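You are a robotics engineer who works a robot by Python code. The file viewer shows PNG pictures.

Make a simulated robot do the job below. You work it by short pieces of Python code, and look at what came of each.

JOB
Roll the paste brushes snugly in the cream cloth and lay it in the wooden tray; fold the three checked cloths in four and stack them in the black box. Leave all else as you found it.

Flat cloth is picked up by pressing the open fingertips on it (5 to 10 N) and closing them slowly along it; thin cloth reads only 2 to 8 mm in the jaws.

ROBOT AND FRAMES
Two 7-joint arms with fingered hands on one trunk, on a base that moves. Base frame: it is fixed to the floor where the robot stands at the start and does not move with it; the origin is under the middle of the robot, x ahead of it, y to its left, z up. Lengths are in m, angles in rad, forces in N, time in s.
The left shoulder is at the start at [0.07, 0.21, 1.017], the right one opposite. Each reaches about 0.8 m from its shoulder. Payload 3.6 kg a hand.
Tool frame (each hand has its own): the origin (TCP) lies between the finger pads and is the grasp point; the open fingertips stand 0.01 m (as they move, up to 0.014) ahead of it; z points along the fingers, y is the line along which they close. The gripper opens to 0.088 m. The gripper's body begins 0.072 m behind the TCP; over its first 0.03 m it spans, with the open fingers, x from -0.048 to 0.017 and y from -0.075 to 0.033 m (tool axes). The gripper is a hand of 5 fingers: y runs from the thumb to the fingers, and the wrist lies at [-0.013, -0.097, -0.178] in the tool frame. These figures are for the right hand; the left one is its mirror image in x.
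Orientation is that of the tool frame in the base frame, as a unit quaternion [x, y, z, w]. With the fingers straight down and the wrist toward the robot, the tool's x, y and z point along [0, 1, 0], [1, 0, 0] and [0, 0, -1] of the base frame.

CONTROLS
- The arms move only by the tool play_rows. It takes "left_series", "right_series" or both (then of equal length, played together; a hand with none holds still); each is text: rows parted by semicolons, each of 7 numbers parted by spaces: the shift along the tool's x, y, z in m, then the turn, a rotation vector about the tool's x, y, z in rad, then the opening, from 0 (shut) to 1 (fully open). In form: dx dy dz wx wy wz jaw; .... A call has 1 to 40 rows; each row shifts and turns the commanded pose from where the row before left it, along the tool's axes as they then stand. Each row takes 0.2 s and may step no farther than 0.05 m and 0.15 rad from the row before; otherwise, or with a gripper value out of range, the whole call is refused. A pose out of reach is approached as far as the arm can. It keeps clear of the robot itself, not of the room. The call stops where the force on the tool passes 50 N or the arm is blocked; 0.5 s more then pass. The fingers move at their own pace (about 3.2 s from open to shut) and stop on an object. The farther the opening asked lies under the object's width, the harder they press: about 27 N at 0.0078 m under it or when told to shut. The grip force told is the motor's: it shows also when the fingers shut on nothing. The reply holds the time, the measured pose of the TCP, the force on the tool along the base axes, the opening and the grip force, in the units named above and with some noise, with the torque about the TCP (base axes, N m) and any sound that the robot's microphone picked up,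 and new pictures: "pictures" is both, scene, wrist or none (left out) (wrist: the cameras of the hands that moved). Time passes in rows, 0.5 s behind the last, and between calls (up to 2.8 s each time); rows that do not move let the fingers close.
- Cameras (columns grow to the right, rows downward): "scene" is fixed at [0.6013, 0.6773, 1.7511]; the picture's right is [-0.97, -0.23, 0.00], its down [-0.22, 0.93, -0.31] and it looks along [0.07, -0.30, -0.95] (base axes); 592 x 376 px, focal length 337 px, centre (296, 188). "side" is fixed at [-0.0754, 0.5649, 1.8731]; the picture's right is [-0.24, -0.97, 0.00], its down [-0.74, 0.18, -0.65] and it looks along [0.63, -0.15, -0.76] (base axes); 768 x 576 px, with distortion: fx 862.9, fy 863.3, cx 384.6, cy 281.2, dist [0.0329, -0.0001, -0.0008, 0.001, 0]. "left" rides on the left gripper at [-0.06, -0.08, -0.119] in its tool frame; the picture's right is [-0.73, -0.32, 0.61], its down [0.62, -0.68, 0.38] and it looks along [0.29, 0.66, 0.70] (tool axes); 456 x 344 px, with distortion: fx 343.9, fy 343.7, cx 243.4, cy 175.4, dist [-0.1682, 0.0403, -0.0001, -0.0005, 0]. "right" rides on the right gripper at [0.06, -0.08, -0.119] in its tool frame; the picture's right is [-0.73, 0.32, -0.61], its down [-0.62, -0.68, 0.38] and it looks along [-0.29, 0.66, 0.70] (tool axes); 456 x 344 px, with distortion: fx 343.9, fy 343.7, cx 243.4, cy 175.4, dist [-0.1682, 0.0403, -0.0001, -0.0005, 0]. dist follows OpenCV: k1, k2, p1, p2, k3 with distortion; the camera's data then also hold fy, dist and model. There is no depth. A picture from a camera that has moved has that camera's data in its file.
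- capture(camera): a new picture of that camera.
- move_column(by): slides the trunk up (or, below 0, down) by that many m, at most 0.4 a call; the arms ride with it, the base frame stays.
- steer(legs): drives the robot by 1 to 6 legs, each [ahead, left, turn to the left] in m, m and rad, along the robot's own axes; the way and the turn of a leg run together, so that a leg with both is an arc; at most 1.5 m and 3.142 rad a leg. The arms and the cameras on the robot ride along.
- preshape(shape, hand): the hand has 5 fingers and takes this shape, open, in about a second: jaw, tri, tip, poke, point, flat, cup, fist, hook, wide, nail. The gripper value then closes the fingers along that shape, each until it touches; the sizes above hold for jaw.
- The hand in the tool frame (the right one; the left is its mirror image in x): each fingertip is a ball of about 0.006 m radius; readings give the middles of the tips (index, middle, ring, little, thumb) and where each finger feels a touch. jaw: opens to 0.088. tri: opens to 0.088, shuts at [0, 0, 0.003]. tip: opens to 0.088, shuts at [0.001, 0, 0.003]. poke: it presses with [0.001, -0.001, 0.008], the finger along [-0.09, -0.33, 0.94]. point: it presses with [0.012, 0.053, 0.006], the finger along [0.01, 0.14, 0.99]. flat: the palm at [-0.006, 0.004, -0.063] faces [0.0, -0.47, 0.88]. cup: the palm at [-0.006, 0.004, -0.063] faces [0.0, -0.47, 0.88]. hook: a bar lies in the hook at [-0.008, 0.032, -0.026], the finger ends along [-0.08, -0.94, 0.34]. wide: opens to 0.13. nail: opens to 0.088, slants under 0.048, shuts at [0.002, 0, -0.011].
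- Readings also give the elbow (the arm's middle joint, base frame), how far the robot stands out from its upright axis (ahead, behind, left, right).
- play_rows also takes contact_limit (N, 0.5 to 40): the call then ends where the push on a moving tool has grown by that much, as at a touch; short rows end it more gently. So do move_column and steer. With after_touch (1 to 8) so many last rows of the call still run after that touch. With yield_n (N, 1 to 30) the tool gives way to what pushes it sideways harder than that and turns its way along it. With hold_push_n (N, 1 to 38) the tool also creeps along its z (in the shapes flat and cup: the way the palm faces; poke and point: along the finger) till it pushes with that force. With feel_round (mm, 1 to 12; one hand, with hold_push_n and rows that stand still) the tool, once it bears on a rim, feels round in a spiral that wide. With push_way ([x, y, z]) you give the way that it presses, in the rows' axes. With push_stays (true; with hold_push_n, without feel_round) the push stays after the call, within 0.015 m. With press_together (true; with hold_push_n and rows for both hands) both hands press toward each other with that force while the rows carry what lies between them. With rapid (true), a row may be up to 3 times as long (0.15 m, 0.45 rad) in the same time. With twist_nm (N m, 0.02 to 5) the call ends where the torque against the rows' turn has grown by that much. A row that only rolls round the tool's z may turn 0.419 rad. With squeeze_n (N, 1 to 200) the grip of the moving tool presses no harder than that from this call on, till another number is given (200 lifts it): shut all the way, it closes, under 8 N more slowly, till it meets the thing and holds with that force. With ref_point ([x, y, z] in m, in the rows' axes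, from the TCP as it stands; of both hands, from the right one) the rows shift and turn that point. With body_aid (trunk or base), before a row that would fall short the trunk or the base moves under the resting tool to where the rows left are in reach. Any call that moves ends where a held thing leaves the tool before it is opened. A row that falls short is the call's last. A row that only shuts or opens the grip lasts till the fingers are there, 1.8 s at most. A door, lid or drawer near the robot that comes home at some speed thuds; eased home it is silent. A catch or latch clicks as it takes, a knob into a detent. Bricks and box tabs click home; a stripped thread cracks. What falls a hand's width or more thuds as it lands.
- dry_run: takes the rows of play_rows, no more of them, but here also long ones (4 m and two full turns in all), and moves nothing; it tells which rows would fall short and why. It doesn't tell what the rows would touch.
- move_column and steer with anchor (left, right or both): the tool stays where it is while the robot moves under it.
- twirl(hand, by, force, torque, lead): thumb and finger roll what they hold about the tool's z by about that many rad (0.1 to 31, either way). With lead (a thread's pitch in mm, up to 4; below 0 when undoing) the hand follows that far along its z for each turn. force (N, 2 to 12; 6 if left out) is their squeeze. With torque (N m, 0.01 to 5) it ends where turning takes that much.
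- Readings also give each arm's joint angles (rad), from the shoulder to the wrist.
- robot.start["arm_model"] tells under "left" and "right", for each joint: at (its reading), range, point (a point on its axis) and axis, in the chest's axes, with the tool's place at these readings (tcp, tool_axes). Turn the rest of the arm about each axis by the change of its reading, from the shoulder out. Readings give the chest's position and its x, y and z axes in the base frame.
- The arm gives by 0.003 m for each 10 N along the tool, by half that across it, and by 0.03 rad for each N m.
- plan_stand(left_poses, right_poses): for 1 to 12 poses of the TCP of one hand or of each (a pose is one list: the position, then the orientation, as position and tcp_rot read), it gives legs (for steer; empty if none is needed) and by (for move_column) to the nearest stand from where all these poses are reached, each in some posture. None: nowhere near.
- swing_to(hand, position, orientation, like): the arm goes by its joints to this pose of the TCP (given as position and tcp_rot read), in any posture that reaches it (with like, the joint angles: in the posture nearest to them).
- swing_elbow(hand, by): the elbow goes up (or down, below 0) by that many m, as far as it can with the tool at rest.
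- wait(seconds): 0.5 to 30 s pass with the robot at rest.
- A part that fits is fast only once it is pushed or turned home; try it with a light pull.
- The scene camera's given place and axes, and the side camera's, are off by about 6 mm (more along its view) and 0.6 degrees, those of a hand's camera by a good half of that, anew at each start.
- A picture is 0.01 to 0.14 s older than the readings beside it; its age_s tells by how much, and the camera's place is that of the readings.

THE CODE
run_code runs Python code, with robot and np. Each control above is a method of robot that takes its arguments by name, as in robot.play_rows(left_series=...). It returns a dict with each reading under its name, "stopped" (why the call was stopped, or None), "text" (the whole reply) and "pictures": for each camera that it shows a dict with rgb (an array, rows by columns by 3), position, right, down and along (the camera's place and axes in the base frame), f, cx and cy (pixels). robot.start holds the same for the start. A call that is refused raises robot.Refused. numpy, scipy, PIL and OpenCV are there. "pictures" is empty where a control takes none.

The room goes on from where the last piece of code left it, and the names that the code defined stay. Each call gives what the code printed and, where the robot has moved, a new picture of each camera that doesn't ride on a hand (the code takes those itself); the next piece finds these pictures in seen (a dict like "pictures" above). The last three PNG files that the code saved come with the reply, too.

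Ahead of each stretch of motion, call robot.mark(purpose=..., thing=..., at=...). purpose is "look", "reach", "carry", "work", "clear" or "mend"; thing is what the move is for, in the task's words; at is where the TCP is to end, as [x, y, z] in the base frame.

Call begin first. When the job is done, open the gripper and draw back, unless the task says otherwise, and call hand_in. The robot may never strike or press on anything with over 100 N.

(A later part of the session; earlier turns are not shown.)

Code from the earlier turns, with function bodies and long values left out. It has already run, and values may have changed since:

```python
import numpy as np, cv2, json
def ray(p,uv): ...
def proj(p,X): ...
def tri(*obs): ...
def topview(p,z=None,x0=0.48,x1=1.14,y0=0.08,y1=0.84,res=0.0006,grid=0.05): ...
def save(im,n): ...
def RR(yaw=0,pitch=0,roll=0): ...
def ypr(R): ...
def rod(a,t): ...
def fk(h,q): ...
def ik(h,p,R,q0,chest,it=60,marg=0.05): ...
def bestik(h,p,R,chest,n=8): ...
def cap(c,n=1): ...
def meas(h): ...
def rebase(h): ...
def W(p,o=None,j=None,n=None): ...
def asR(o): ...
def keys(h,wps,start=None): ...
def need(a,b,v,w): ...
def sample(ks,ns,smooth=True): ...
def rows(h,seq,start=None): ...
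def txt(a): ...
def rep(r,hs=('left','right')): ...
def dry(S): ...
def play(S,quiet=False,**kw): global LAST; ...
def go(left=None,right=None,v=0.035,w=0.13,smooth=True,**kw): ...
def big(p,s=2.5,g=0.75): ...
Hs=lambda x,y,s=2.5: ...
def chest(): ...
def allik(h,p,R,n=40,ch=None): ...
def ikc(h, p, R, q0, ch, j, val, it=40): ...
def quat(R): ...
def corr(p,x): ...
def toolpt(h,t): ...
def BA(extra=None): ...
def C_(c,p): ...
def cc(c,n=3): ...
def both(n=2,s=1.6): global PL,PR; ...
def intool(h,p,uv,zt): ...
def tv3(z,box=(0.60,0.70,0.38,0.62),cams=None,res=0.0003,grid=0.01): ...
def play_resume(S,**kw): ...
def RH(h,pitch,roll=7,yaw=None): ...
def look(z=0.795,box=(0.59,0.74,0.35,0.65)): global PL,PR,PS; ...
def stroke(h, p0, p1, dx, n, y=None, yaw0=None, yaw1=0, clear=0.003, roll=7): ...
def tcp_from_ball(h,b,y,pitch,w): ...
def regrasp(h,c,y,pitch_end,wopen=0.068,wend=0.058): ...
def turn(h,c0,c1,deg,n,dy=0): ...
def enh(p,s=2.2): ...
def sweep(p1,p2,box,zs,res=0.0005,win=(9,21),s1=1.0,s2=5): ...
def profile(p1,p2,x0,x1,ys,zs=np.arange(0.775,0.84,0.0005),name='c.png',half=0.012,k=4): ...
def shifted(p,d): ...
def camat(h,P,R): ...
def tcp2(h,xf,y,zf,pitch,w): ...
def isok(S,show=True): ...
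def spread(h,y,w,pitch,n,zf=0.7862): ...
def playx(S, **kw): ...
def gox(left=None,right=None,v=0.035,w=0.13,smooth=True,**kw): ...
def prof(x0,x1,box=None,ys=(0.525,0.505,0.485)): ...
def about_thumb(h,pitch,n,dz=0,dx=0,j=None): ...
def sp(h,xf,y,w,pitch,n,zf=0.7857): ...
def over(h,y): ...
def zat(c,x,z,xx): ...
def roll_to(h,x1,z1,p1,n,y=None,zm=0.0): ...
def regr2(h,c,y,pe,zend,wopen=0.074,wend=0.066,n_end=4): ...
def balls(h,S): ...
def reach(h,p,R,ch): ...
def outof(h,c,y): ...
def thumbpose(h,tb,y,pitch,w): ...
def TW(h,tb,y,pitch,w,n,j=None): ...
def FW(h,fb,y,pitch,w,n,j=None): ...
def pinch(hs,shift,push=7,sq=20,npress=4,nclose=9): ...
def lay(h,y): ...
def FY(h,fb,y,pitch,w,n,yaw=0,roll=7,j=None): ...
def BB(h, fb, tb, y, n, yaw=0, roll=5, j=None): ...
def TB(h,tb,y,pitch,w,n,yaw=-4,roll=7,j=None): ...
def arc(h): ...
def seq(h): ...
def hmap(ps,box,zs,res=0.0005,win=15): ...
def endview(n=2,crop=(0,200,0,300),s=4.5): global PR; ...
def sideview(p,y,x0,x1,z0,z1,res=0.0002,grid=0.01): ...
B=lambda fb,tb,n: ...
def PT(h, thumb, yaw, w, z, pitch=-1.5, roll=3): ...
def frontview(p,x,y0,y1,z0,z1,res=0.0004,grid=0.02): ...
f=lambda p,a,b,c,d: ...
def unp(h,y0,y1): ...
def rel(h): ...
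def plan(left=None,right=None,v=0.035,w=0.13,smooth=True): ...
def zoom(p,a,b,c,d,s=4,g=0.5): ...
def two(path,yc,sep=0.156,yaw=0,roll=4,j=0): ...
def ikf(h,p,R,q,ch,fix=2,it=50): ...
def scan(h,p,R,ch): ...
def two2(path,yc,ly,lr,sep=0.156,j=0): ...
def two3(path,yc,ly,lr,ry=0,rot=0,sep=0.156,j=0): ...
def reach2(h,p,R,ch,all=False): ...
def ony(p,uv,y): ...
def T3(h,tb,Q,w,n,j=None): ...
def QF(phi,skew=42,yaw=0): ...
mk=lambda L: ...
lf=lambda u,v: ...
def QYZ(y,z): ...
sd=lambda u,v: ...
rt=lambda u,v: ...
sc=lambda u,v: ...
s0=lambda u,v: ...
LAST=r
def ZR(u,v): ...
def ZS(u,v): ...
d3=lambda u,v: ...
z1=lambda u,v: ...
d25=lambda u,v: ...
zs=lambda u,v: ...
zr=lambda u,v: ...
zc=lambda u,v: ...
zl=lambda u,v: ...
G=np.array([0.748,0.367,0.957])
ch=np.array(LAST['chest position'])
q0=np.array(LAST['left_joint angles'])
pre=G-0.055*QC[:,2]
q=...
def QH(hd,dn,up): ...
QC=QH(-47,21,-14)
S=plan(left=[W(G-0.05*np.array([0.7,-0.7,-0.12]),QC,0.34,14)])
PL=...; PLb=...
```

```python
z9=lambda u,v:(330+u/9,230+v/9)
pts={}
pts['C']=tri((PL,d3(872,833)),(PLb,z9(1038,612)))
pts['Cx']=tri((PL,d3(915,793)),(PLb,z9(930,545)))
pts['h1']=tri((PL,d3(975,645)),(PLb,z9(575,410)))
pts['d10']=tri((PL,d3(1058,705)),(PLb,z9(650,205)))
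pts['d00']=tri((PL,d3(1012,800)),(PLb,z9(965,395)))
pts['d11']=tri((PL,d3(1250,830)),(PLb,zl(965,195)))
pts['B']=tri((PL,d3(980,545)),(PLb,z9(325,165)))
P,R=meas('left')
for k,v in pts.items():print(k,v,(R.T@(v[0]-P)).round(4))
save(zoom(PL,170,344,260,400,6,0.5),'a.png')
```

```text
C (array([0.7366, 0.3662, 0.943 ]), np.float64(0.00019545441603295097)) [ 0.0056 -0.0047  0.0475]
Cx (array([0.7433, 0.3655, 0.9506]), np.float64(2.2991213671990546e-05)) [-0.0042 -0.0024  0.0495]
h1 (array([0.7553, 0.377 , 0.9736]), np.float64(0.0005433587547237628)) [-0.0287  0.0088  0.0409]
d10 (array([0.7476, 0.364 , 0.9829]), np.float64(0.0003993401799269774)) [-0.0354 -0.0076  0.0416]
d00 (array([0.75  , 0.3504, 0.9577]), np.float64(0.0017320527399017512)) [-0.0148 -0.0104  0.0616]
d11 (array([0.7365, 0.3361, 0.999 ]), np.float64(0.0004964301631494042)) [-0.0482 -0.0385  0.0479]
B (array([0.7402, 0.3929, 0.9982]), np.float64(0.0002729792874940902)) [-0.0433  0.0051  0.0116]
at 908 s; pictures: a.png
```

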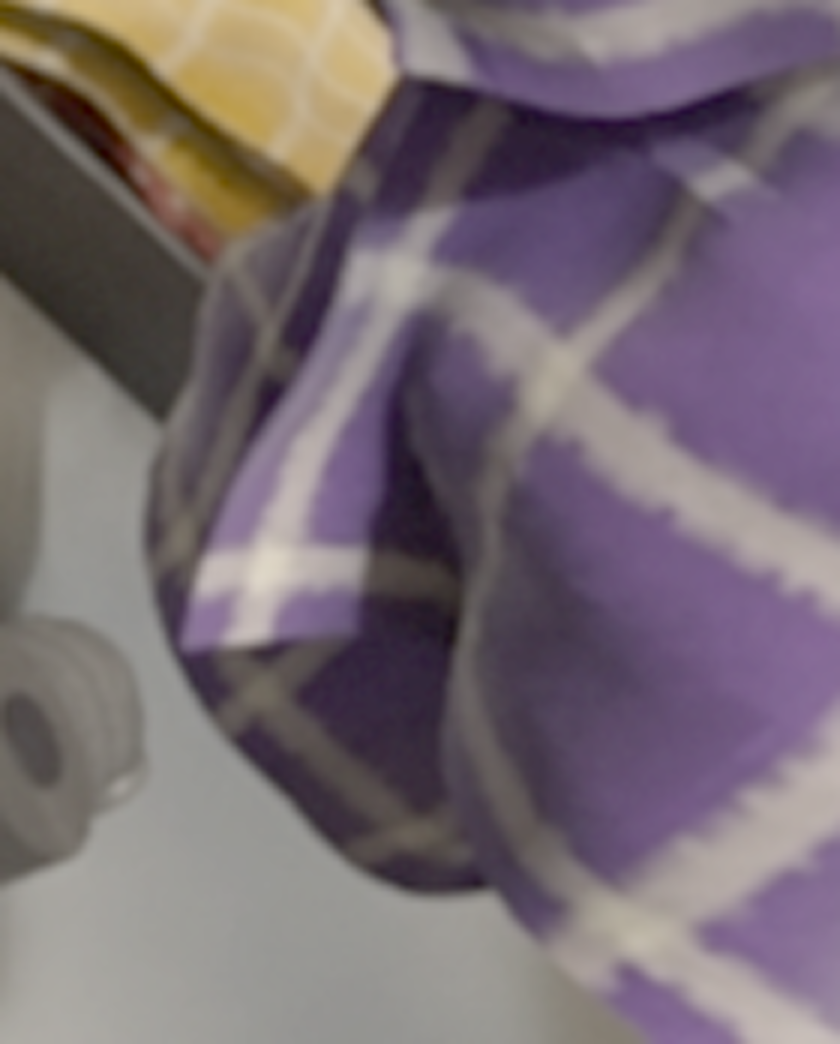

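```python
G=P+R@np.array([-0.0065,-0.001,0.0585]);print(G)
S=plan(left=[W(P+R@np.array([-0.003,0.001,0.035]),QC,0.32,3),W(G,QC,0.28,3),W(G,QC,0.1,3),W(G,QC,0,2),W(G,QC,0,1)],smooth=False)
if isok(S):
    playx(S,squeeze_n=14)
    PL=cc('left',6);save(big(PL,3,0.5),'a.png')
    PC=cc('scene',8);save(zoom(PC,130,205,210,300,12,0.55),'b.png')
```

```text
[0.7509 0.3601 0.9492]
t 912.5 stopped None {'chest position': [0.3035, 0.4735, 1.3772]}
  left [0.7501 0.3599 0.9502] ypr [ 47.6  12.2 -68.2] err mm [-0.8 -0.2  1. ] F [5.6, 0.1, -3.4] w 0.0046 g 14.1 q [ 0.03 -0.04 -0.94  1.45 -1.06 -0.87  2.79] el [0.398, 0.649, 1.072] {'left_mean force': [5.61, -0.07, -3.53], "left joints allow a turn about the tool's z of": [6.109, -0.349]}
at 913 s; pictures: scene, side, a.png, b.png
```

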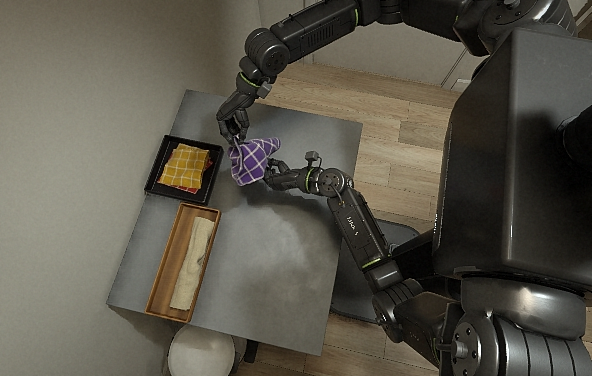

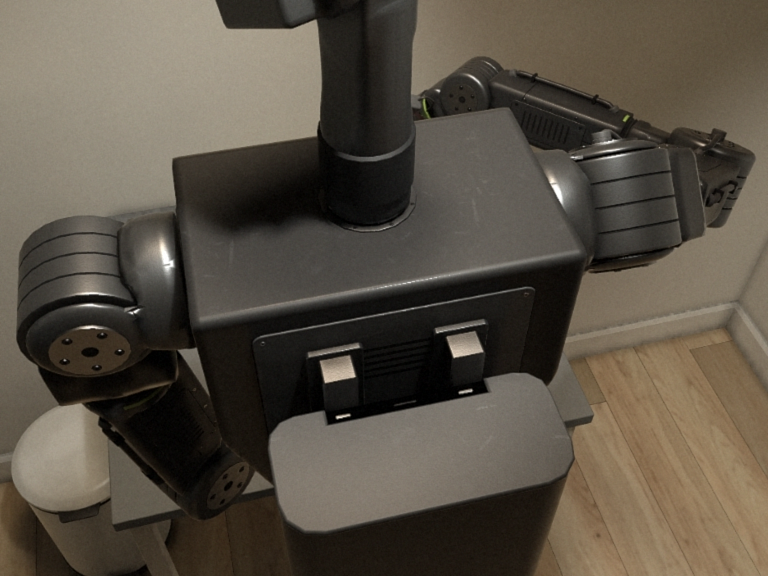

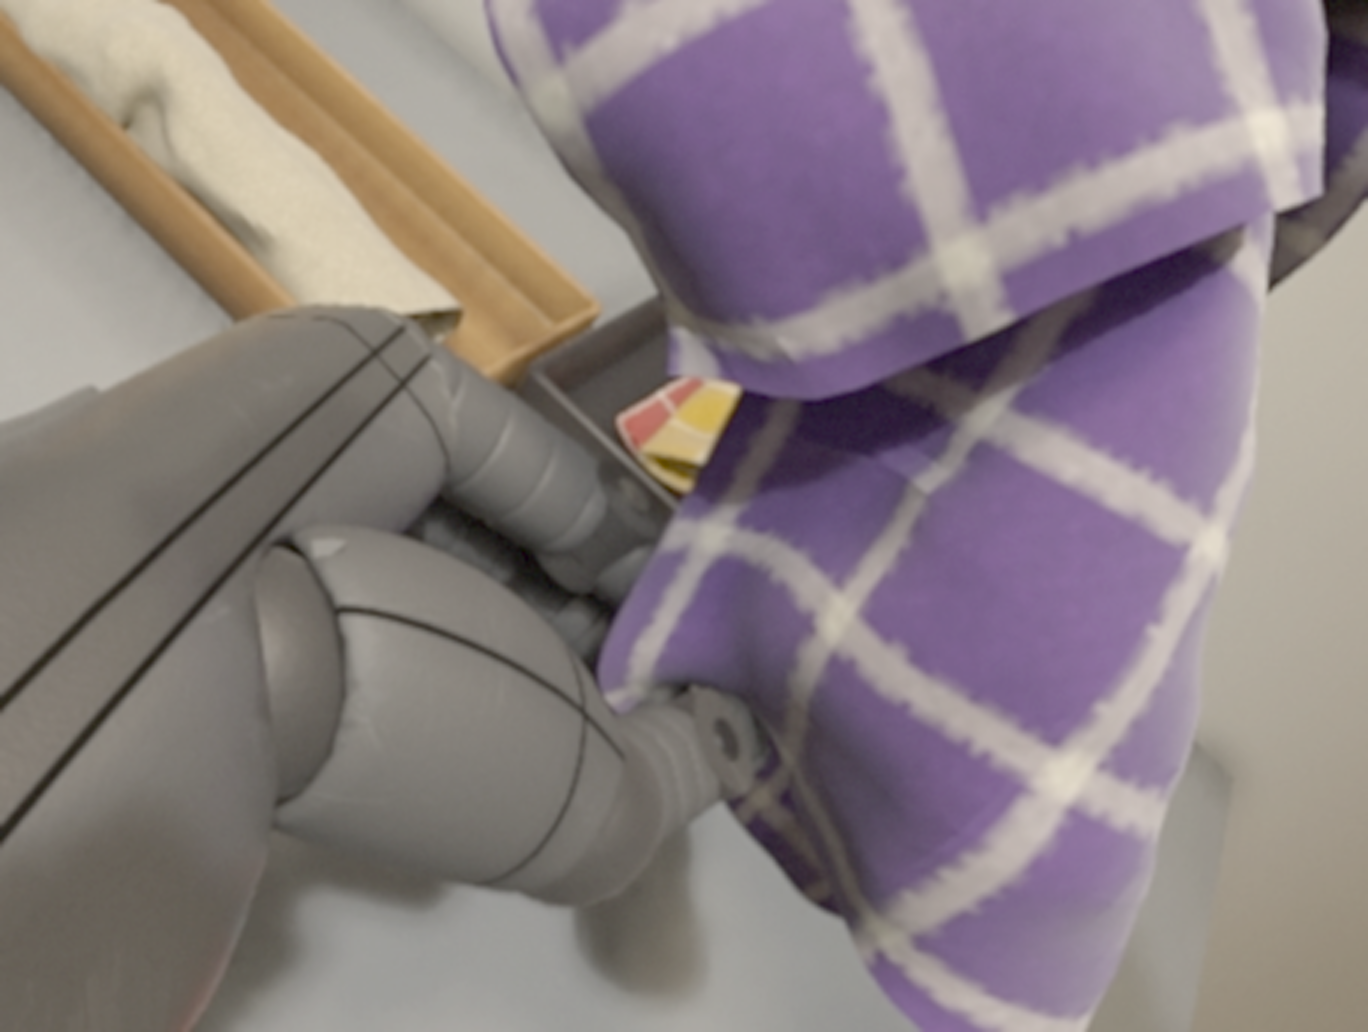

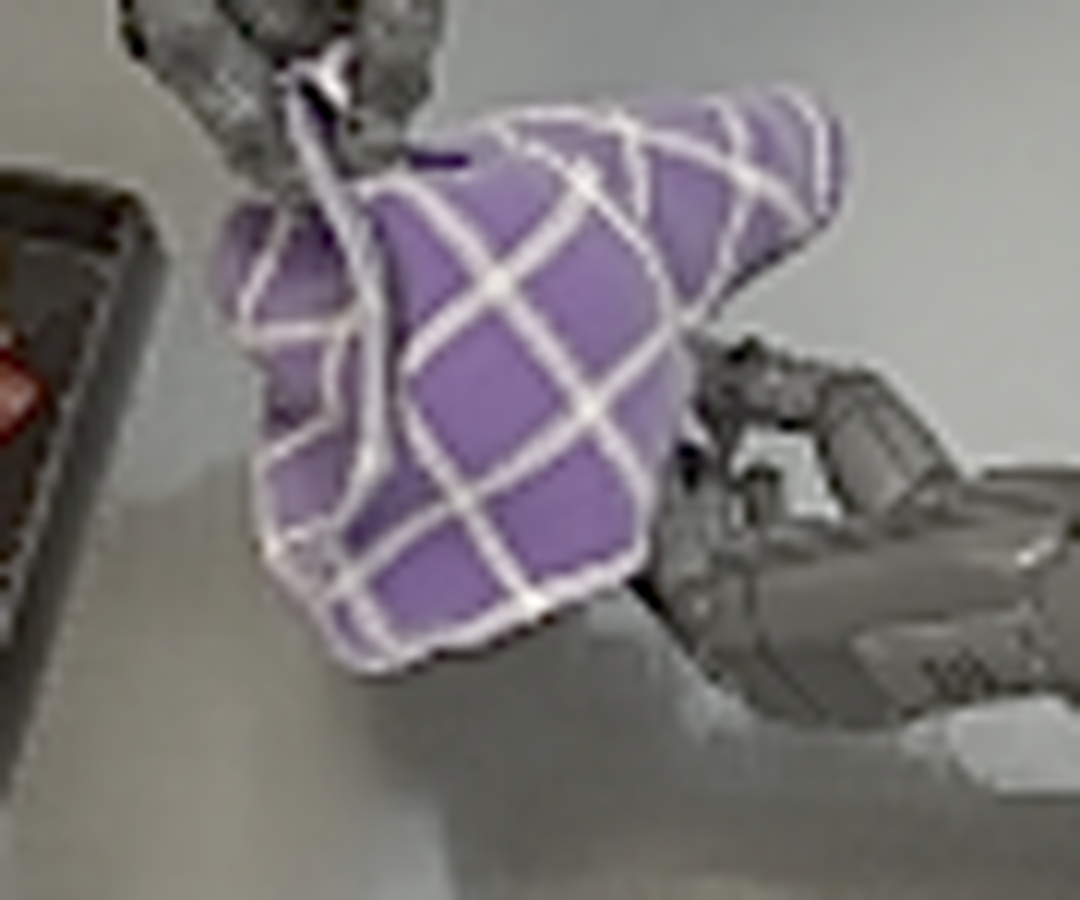

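```python
robot.mark(purpose='carry',thing='purple checked cloth',at=[0.78,0.52,1.13])
S=plan(left=[W((0.745,0.405,0.975),RH('left',-8,55,15),0,5),W((0.762,0.468,1.035),RH('left',-14,28,-8),0,6)],
       right=[W((0.80,0.368,1.065),RH('right',0,28,18),0,5),W((0.795,0.352,1.055),RH('right',-10,18,19),0,6)])
if isok(S):
    play(S)
    PL=cc('left',4);save(big(PL,2.5,0.55),'a.png')
    PC=cc('scene',6);save(zoom(PC,130,235,200,310,9,0.55),'b.png')
```

```text
t 915.9 stopped None {'chest position': [0.304, 0.4745, 1.377]}
  left [0.7612 0.4682 1.0361] ypr [ -7.8 -13.9 -28.1] err mm [-0.8  0.2  1.1] F [1.9, -0.9, -1.6] w 0.0023 g 13.7 q [ 0.72  0.68 -1.37  2.04  0.02 -0.86  1.61] el [0.546, 0.855, 1.189] {"left joints allow a turn about the tool's z of": [5.76, -0.698]}
  right [0.7952 0.3521 1.0562] ypr [18.9 -9.9 18. ] err mm [0.2 0.1 1.2] F [1.0, 0.9, 0.4] w 0.0021 g 13.6 q [ 0.61  0.92 -0.98  2.01  0.71 -0.74  0.78] el [0.499, 0.034, 1.218] {"right joints allow a turn about the tool's z of": [0.873, -0.349]}
at 920 s; pictures: scene, side, a.png, b.png
```

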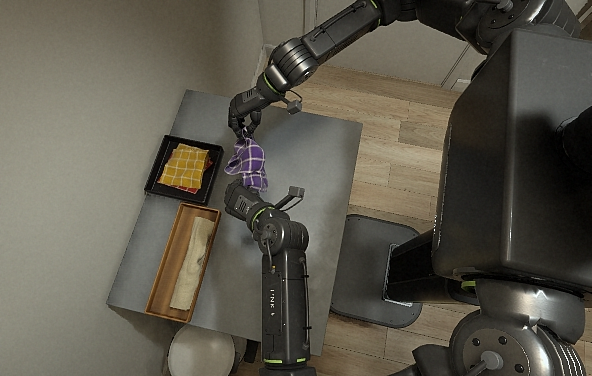

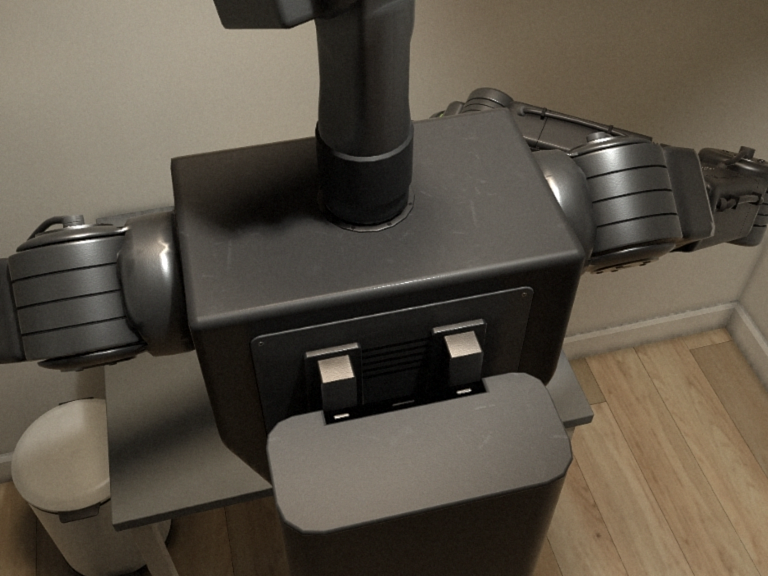

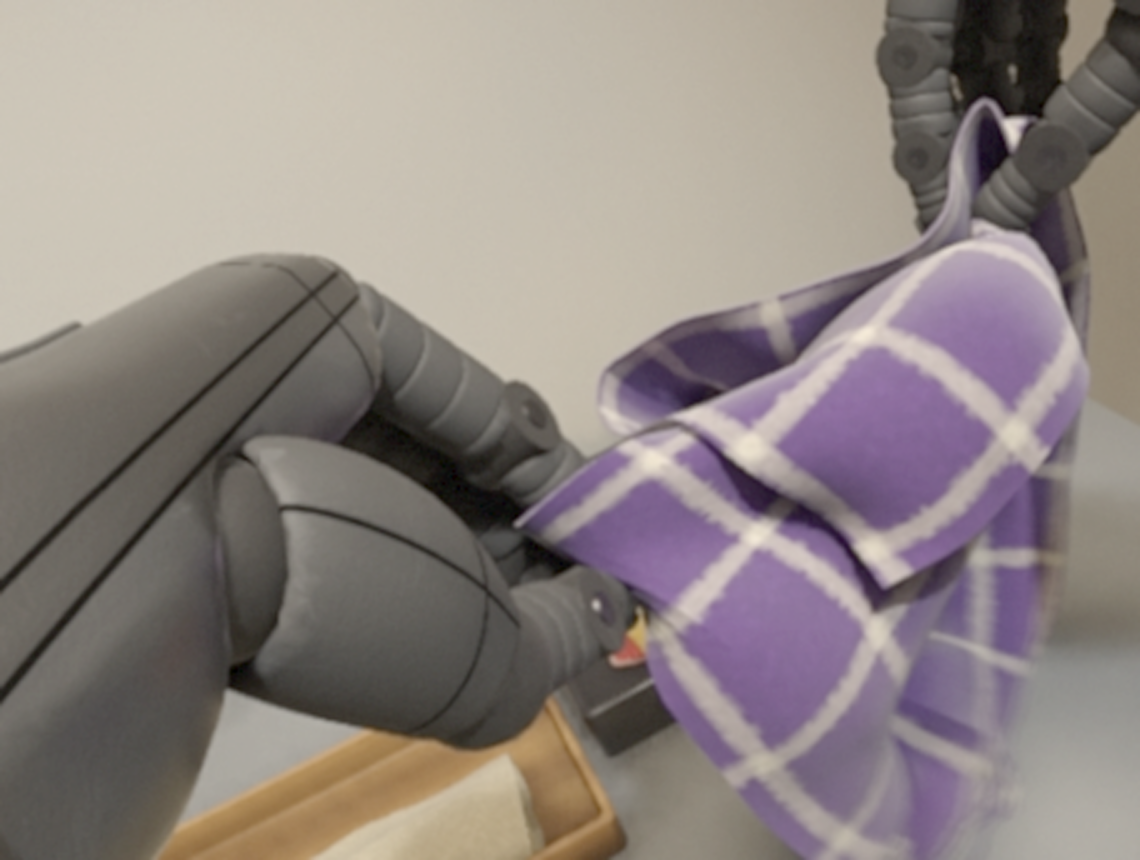

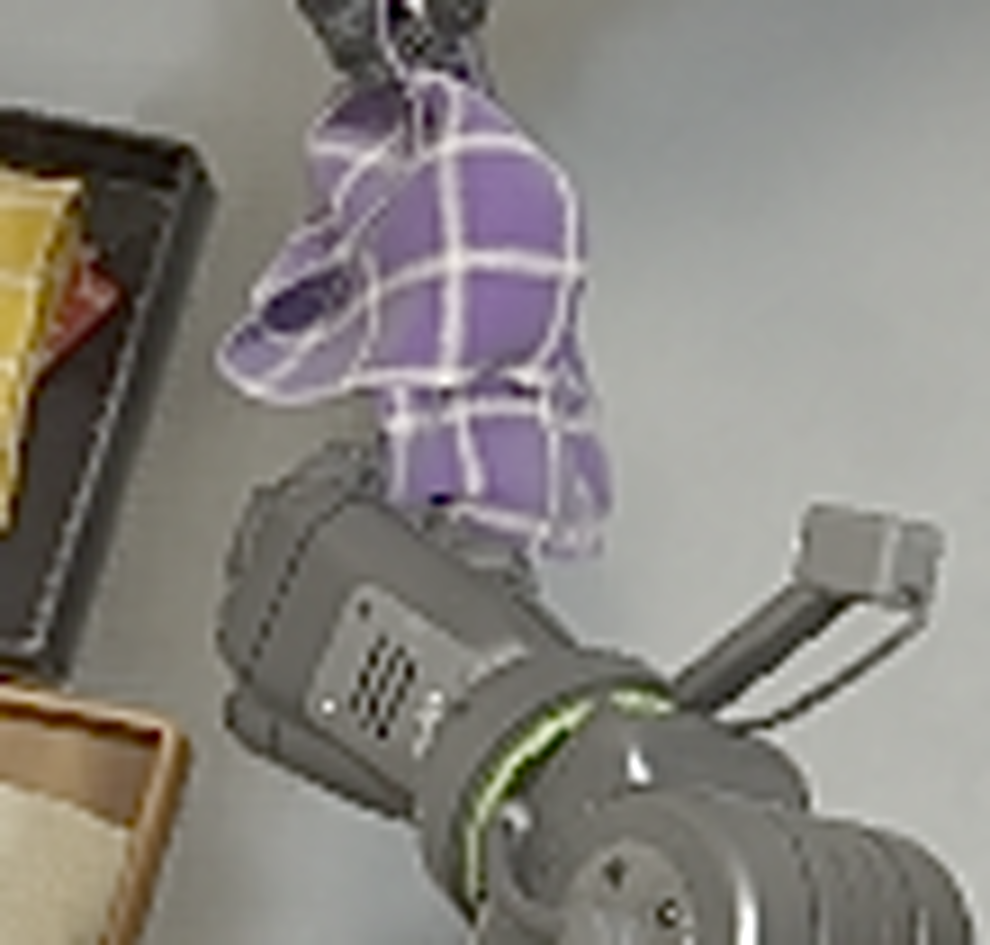

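```python
robot.mark(purpose='carry',thing='purple checked cloth',at=[0.78,0.54,1.135])
S=plan(left=[W((0.764,0.471,1.05),RH('left',-14,25,-10),0,4),W((0.772,0.50,1.10),RH('left',-15,15,-15),0,4),W((0.78,0.54,1.14),RH('left',-16,7,-20),0,6)],
       right=[W((0.794,0.351,1.06),RH('right',-11,17,19),0.3,4),W((0.775,0.33,1.055),RH('right',-15,14,22),0.45,4),W((0.735,0.345,0.99),RH('right',-20,10,28),0.5,6)])
if isok(S):
    playx(S)
    PL=cc('left',4);save(big(PL,2,0.55),'a.png')
    PC=cc('scene',6);save(zoom(PC,150,265,190,310,8,0.55),'b.png')
    PR=cc('right',4);save(big(PR,3,0.55),'c.png')
```

```text
t 924.1 stopped None {'chest position': [0.3037, 0.4747, 1.3765]}
  left [0.7797 0.5401 1.141 ] ypr [-20.  -15.9  -7.2] err mm [-0.3  0.1  1. ] F [1.2, 0.0, -1.4] w 0.0023 g 13.7 q [ 1.11  0.88 -1.41  2.27  0.42 -1.07  1.24] el [0.571, 0.901, 1.283] {"left joints allow a turn about the tool's z of": [0.698, -0.349]}
  right [0.735  0.3448 0.9901] ypr [ 28.3 -19.8   9.8] err mm [-0.  -0.2  0.1] F [0.7, -0.2, 0.6] w 0.0428 g 0.1 q [ 0.24  0.96 -0.92  2.05  0.24 -0.46  0.8 ] el [0.432, 0.025, 1.193] {"right joints allow a turn about the tool's z of": [1.222, -5.061]}
at 929 s; pictures: scene, side, a.png, b.png, c.png
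```

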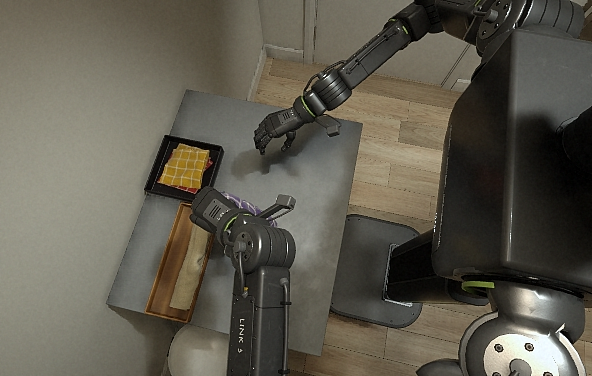

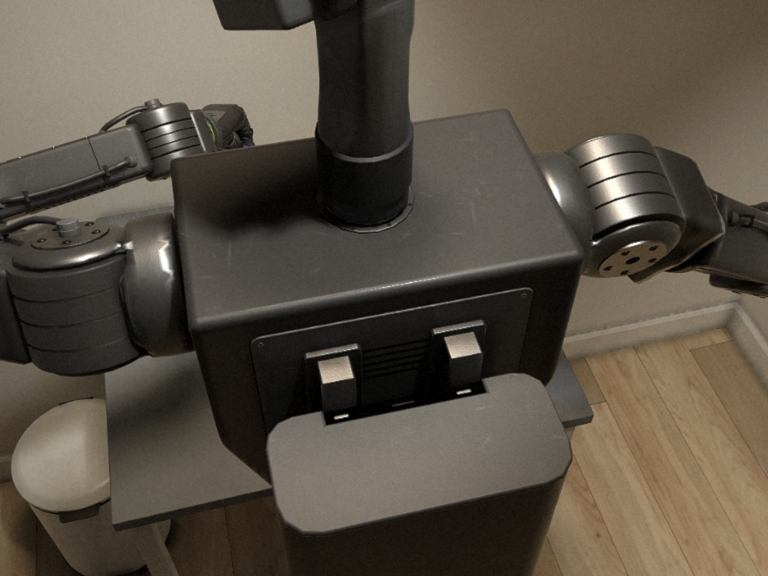

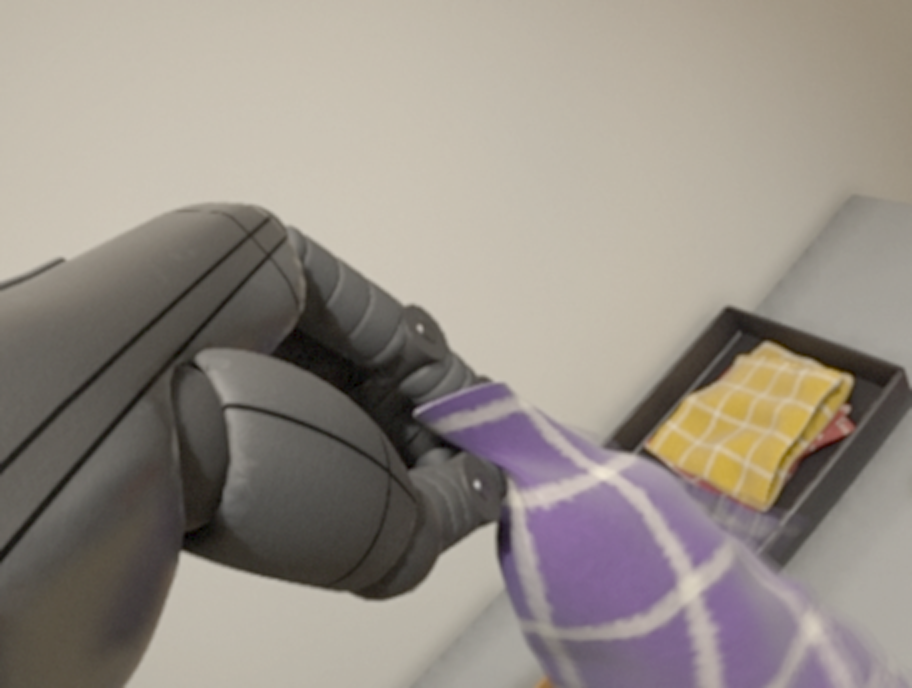

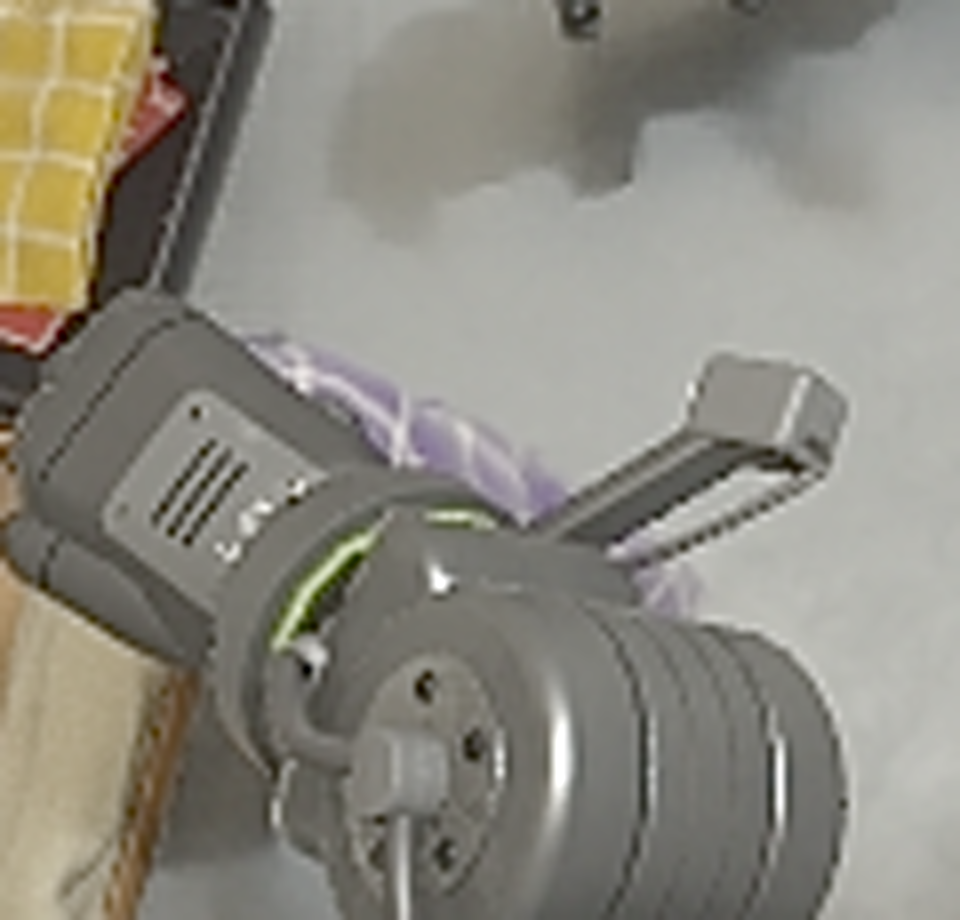

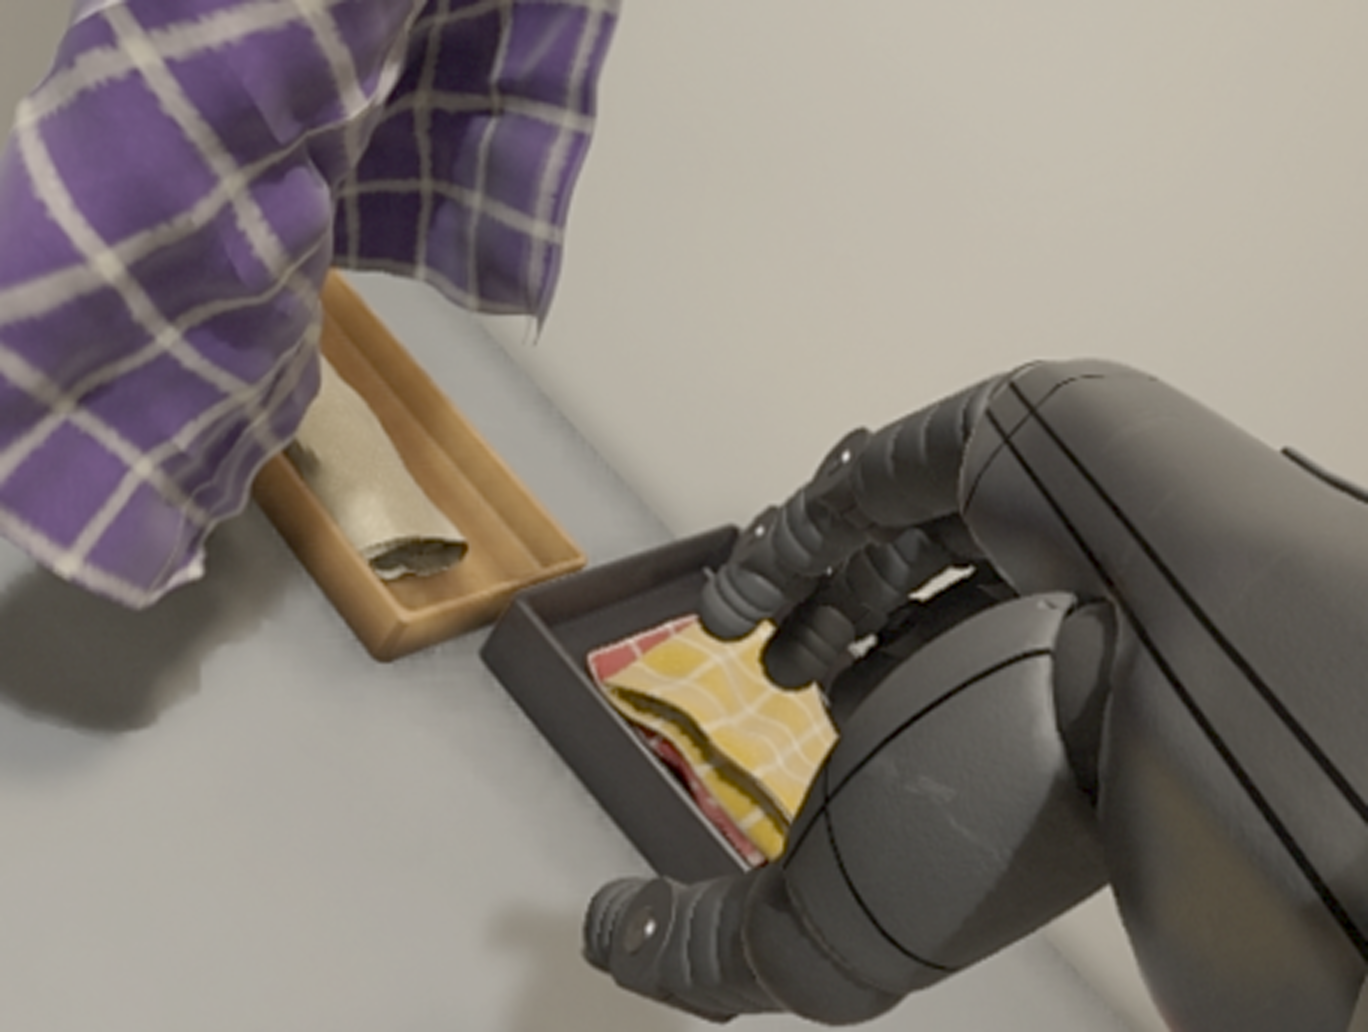

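```python
LAST=robot.wait(seconds=2)
PL=cc('left',4);save(big(PL,2.5,0.55),'a.png')
PC=cc('scene',6);save(zoom(PC,150,265,190,310,8,0.55),'b.png')
PR=cc('right',4);save(big(PR,3,0.55),'c.png')
```

```text
at 931 s; pictures: scene, side, a.png, b.png, c.png
```

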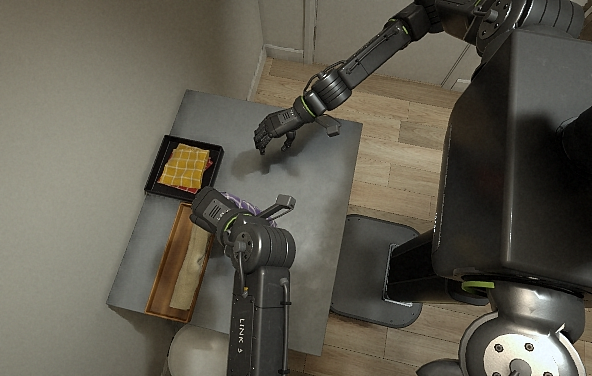

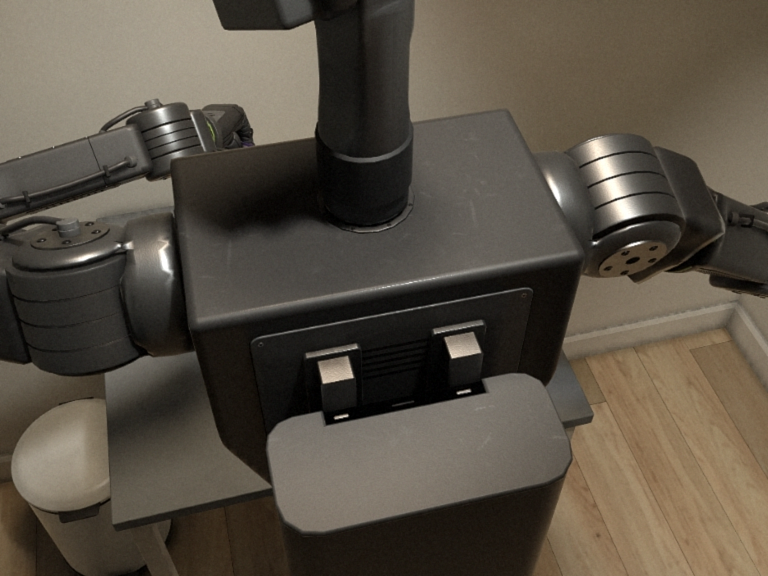

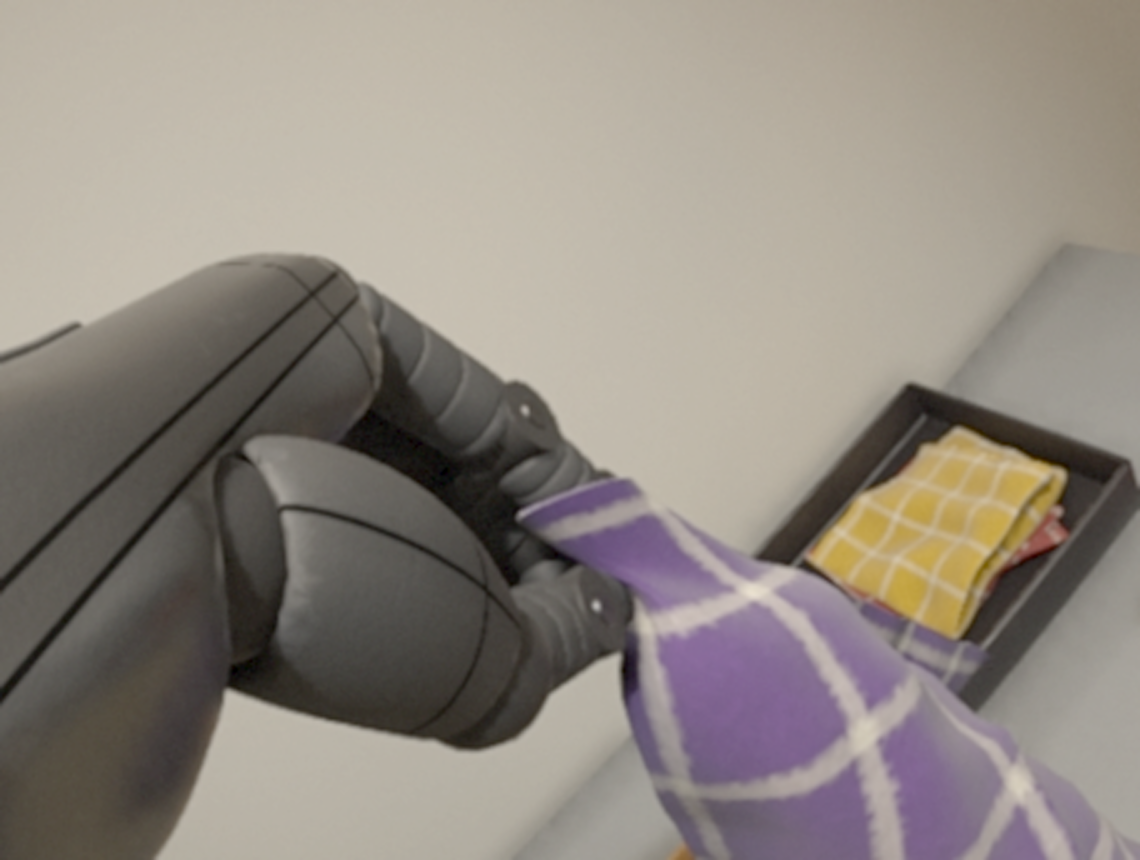

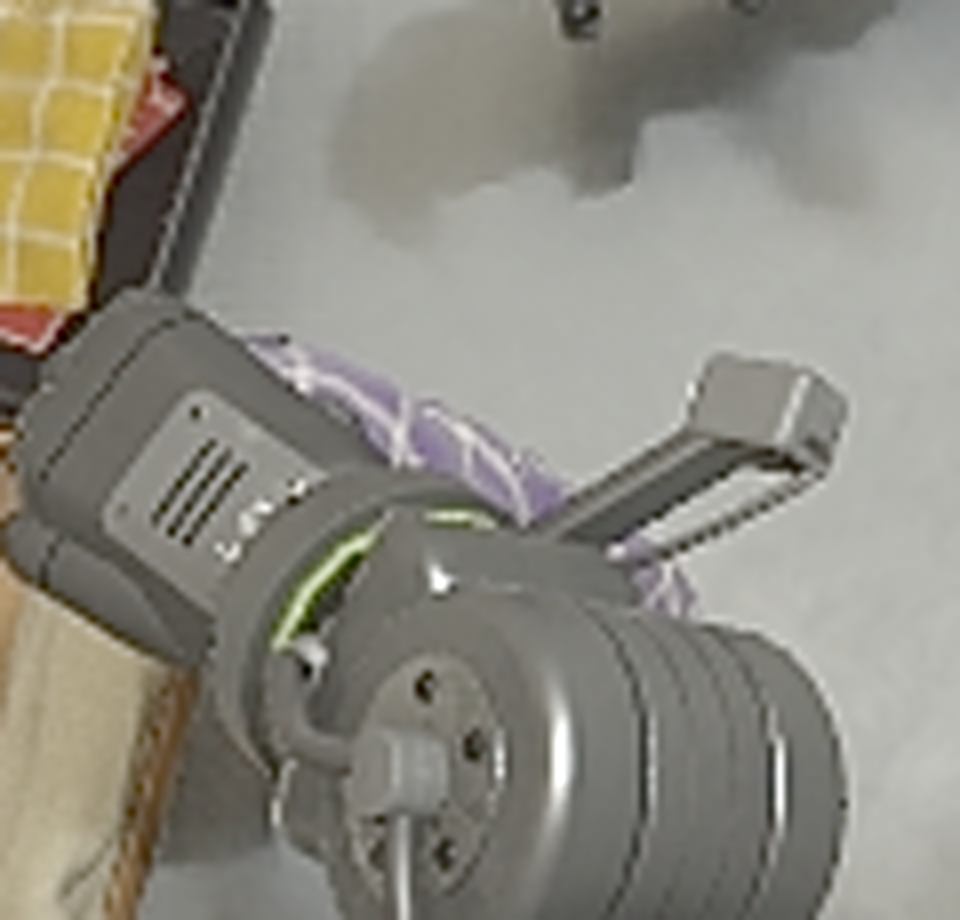

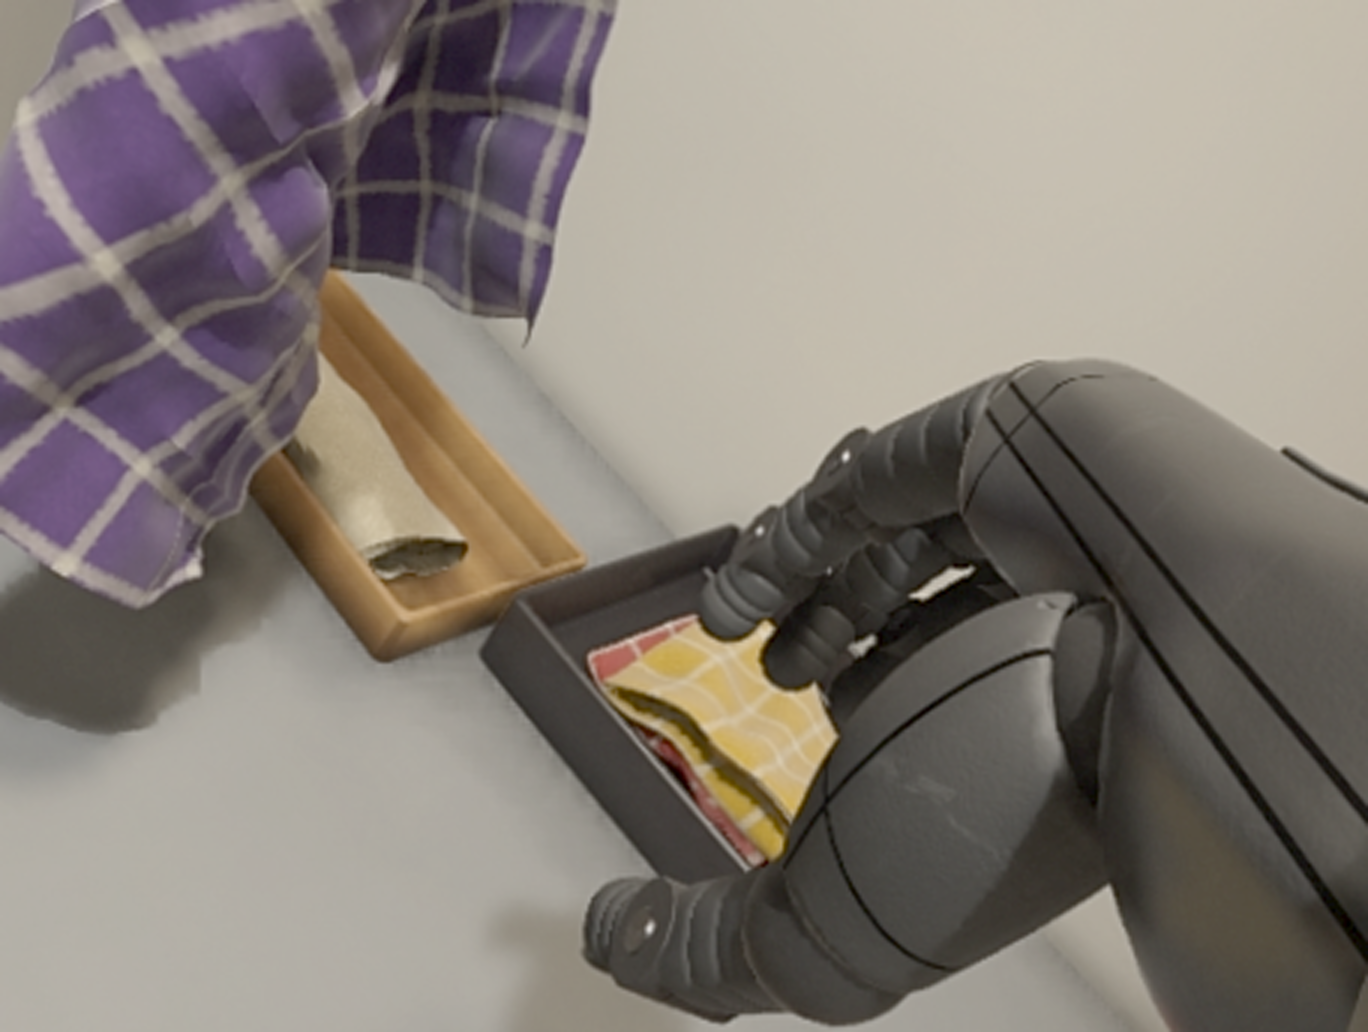

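```python
pts={}
pts['B']=tri((PR,d3(526,345)),(PL,d25(990,652)))
pts['b8']=tri((PR,d3(527,312)),(PL,d25(955,668)))
pts['e1']=tri((PR,d3(535,232)),(PL,d25(905,645)))
for k,v in pts.items():print(k,v)
print(PR['position'],PL['position'])
for uv in [(526,345),(560,125),(470,305),(420,275),(350,265),(195,575)]:
    print(uv,ray(PR,d3(*uv)).round(3))
```

```text
B (array([0.825 , 0.4684, 0.9629]), np.float64(0.0017690965160160135))
b8 (array([0.8316, 0.4796, 0.9651]), np.float64(0.00034341228680871477))
e1 (array([0.8348, 0.4894, 0.9859]), np.float64(0.004390368126907202))
[0.6121 0.3269 1.0891] [0.6646 0.5322 1.2356]
(526, 345) [ 0.743  0.499 -0.446]
(560, 125) [ 0.753  0.602 -0.268]
(470, 305) [ 0.707  0.552 -0.441]
(420, 275) [ 0.674  0.594 -0.439]
(350, 265) [ 0.626  0.631 -0.458]
(195, 575) [ 0.488  0.509 -0.709]
at 931 s; pictures: none, as the robot has not moved
```

```python
robot.mark(purpose='reach',thing='purple checked cloth side corner',at=[0.785,0.47,0.975])
QB=QYZ([0.98,-0.17,0.0],[0.15,0.86,-0.49]);print(QB.round(2))
S=plan(left=[W((0.78,0.545,1.14),RH('left',-16,7,-54),0,12)],right=[W((0.772,0.395,0.995),QB,0.5,12)])
if isok(S):
    play(S);LAST=robot.wait(seconds=1.5)
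    PL=cc('left',4);save(big(PL,2.5,0.55),'a.png')
    PC=cc('scene',6);save(zoom(PC,140,240,200,300,10,0.55),'b.png')
    PR=cc('right',4);save(big(PR,3,0.55),'c.png')
```

```text
[[ 0.08  0.99  0.15]
 [ 0.48 -0.17  0.86]
 [ 0.87  0.   -0.49]]
t 934.3 stopped None {'chest position': [0.3038, 0.4753, 1.3766]}
  left [0.7797 0.5457 1.1412] ypr [-53.7 -15.6  -7.1] err mm [-0.3  0.7  1.2] F [0.5, -0.3, -0.9] w 0.0023 g 13.9 q [ 1.39  0.97 -1.66  2.05  1.3  -0.48  0.23] el [0.566, 0.921, 1.338] {"left joints allow a turn about the tool's z of": [0.0, 0.0]}
  right [0.772  0.3955 0.9956] ypr [-9.9 -0.1 60.5] err mm [0.  0.5 0.6] F [0.4, 1.7, 0.6] w 0.0428 g 0.0 q [ 0.1   0.69 -0.69  1.83  0.56 -0.28  1.27] el [0.416, 0.083, 1.132] {"right joints allow a turn about the tool's z of": [3.316, -2.094]}
at 936 s; pictures: scene, side, a.png, b.png, c.png
```

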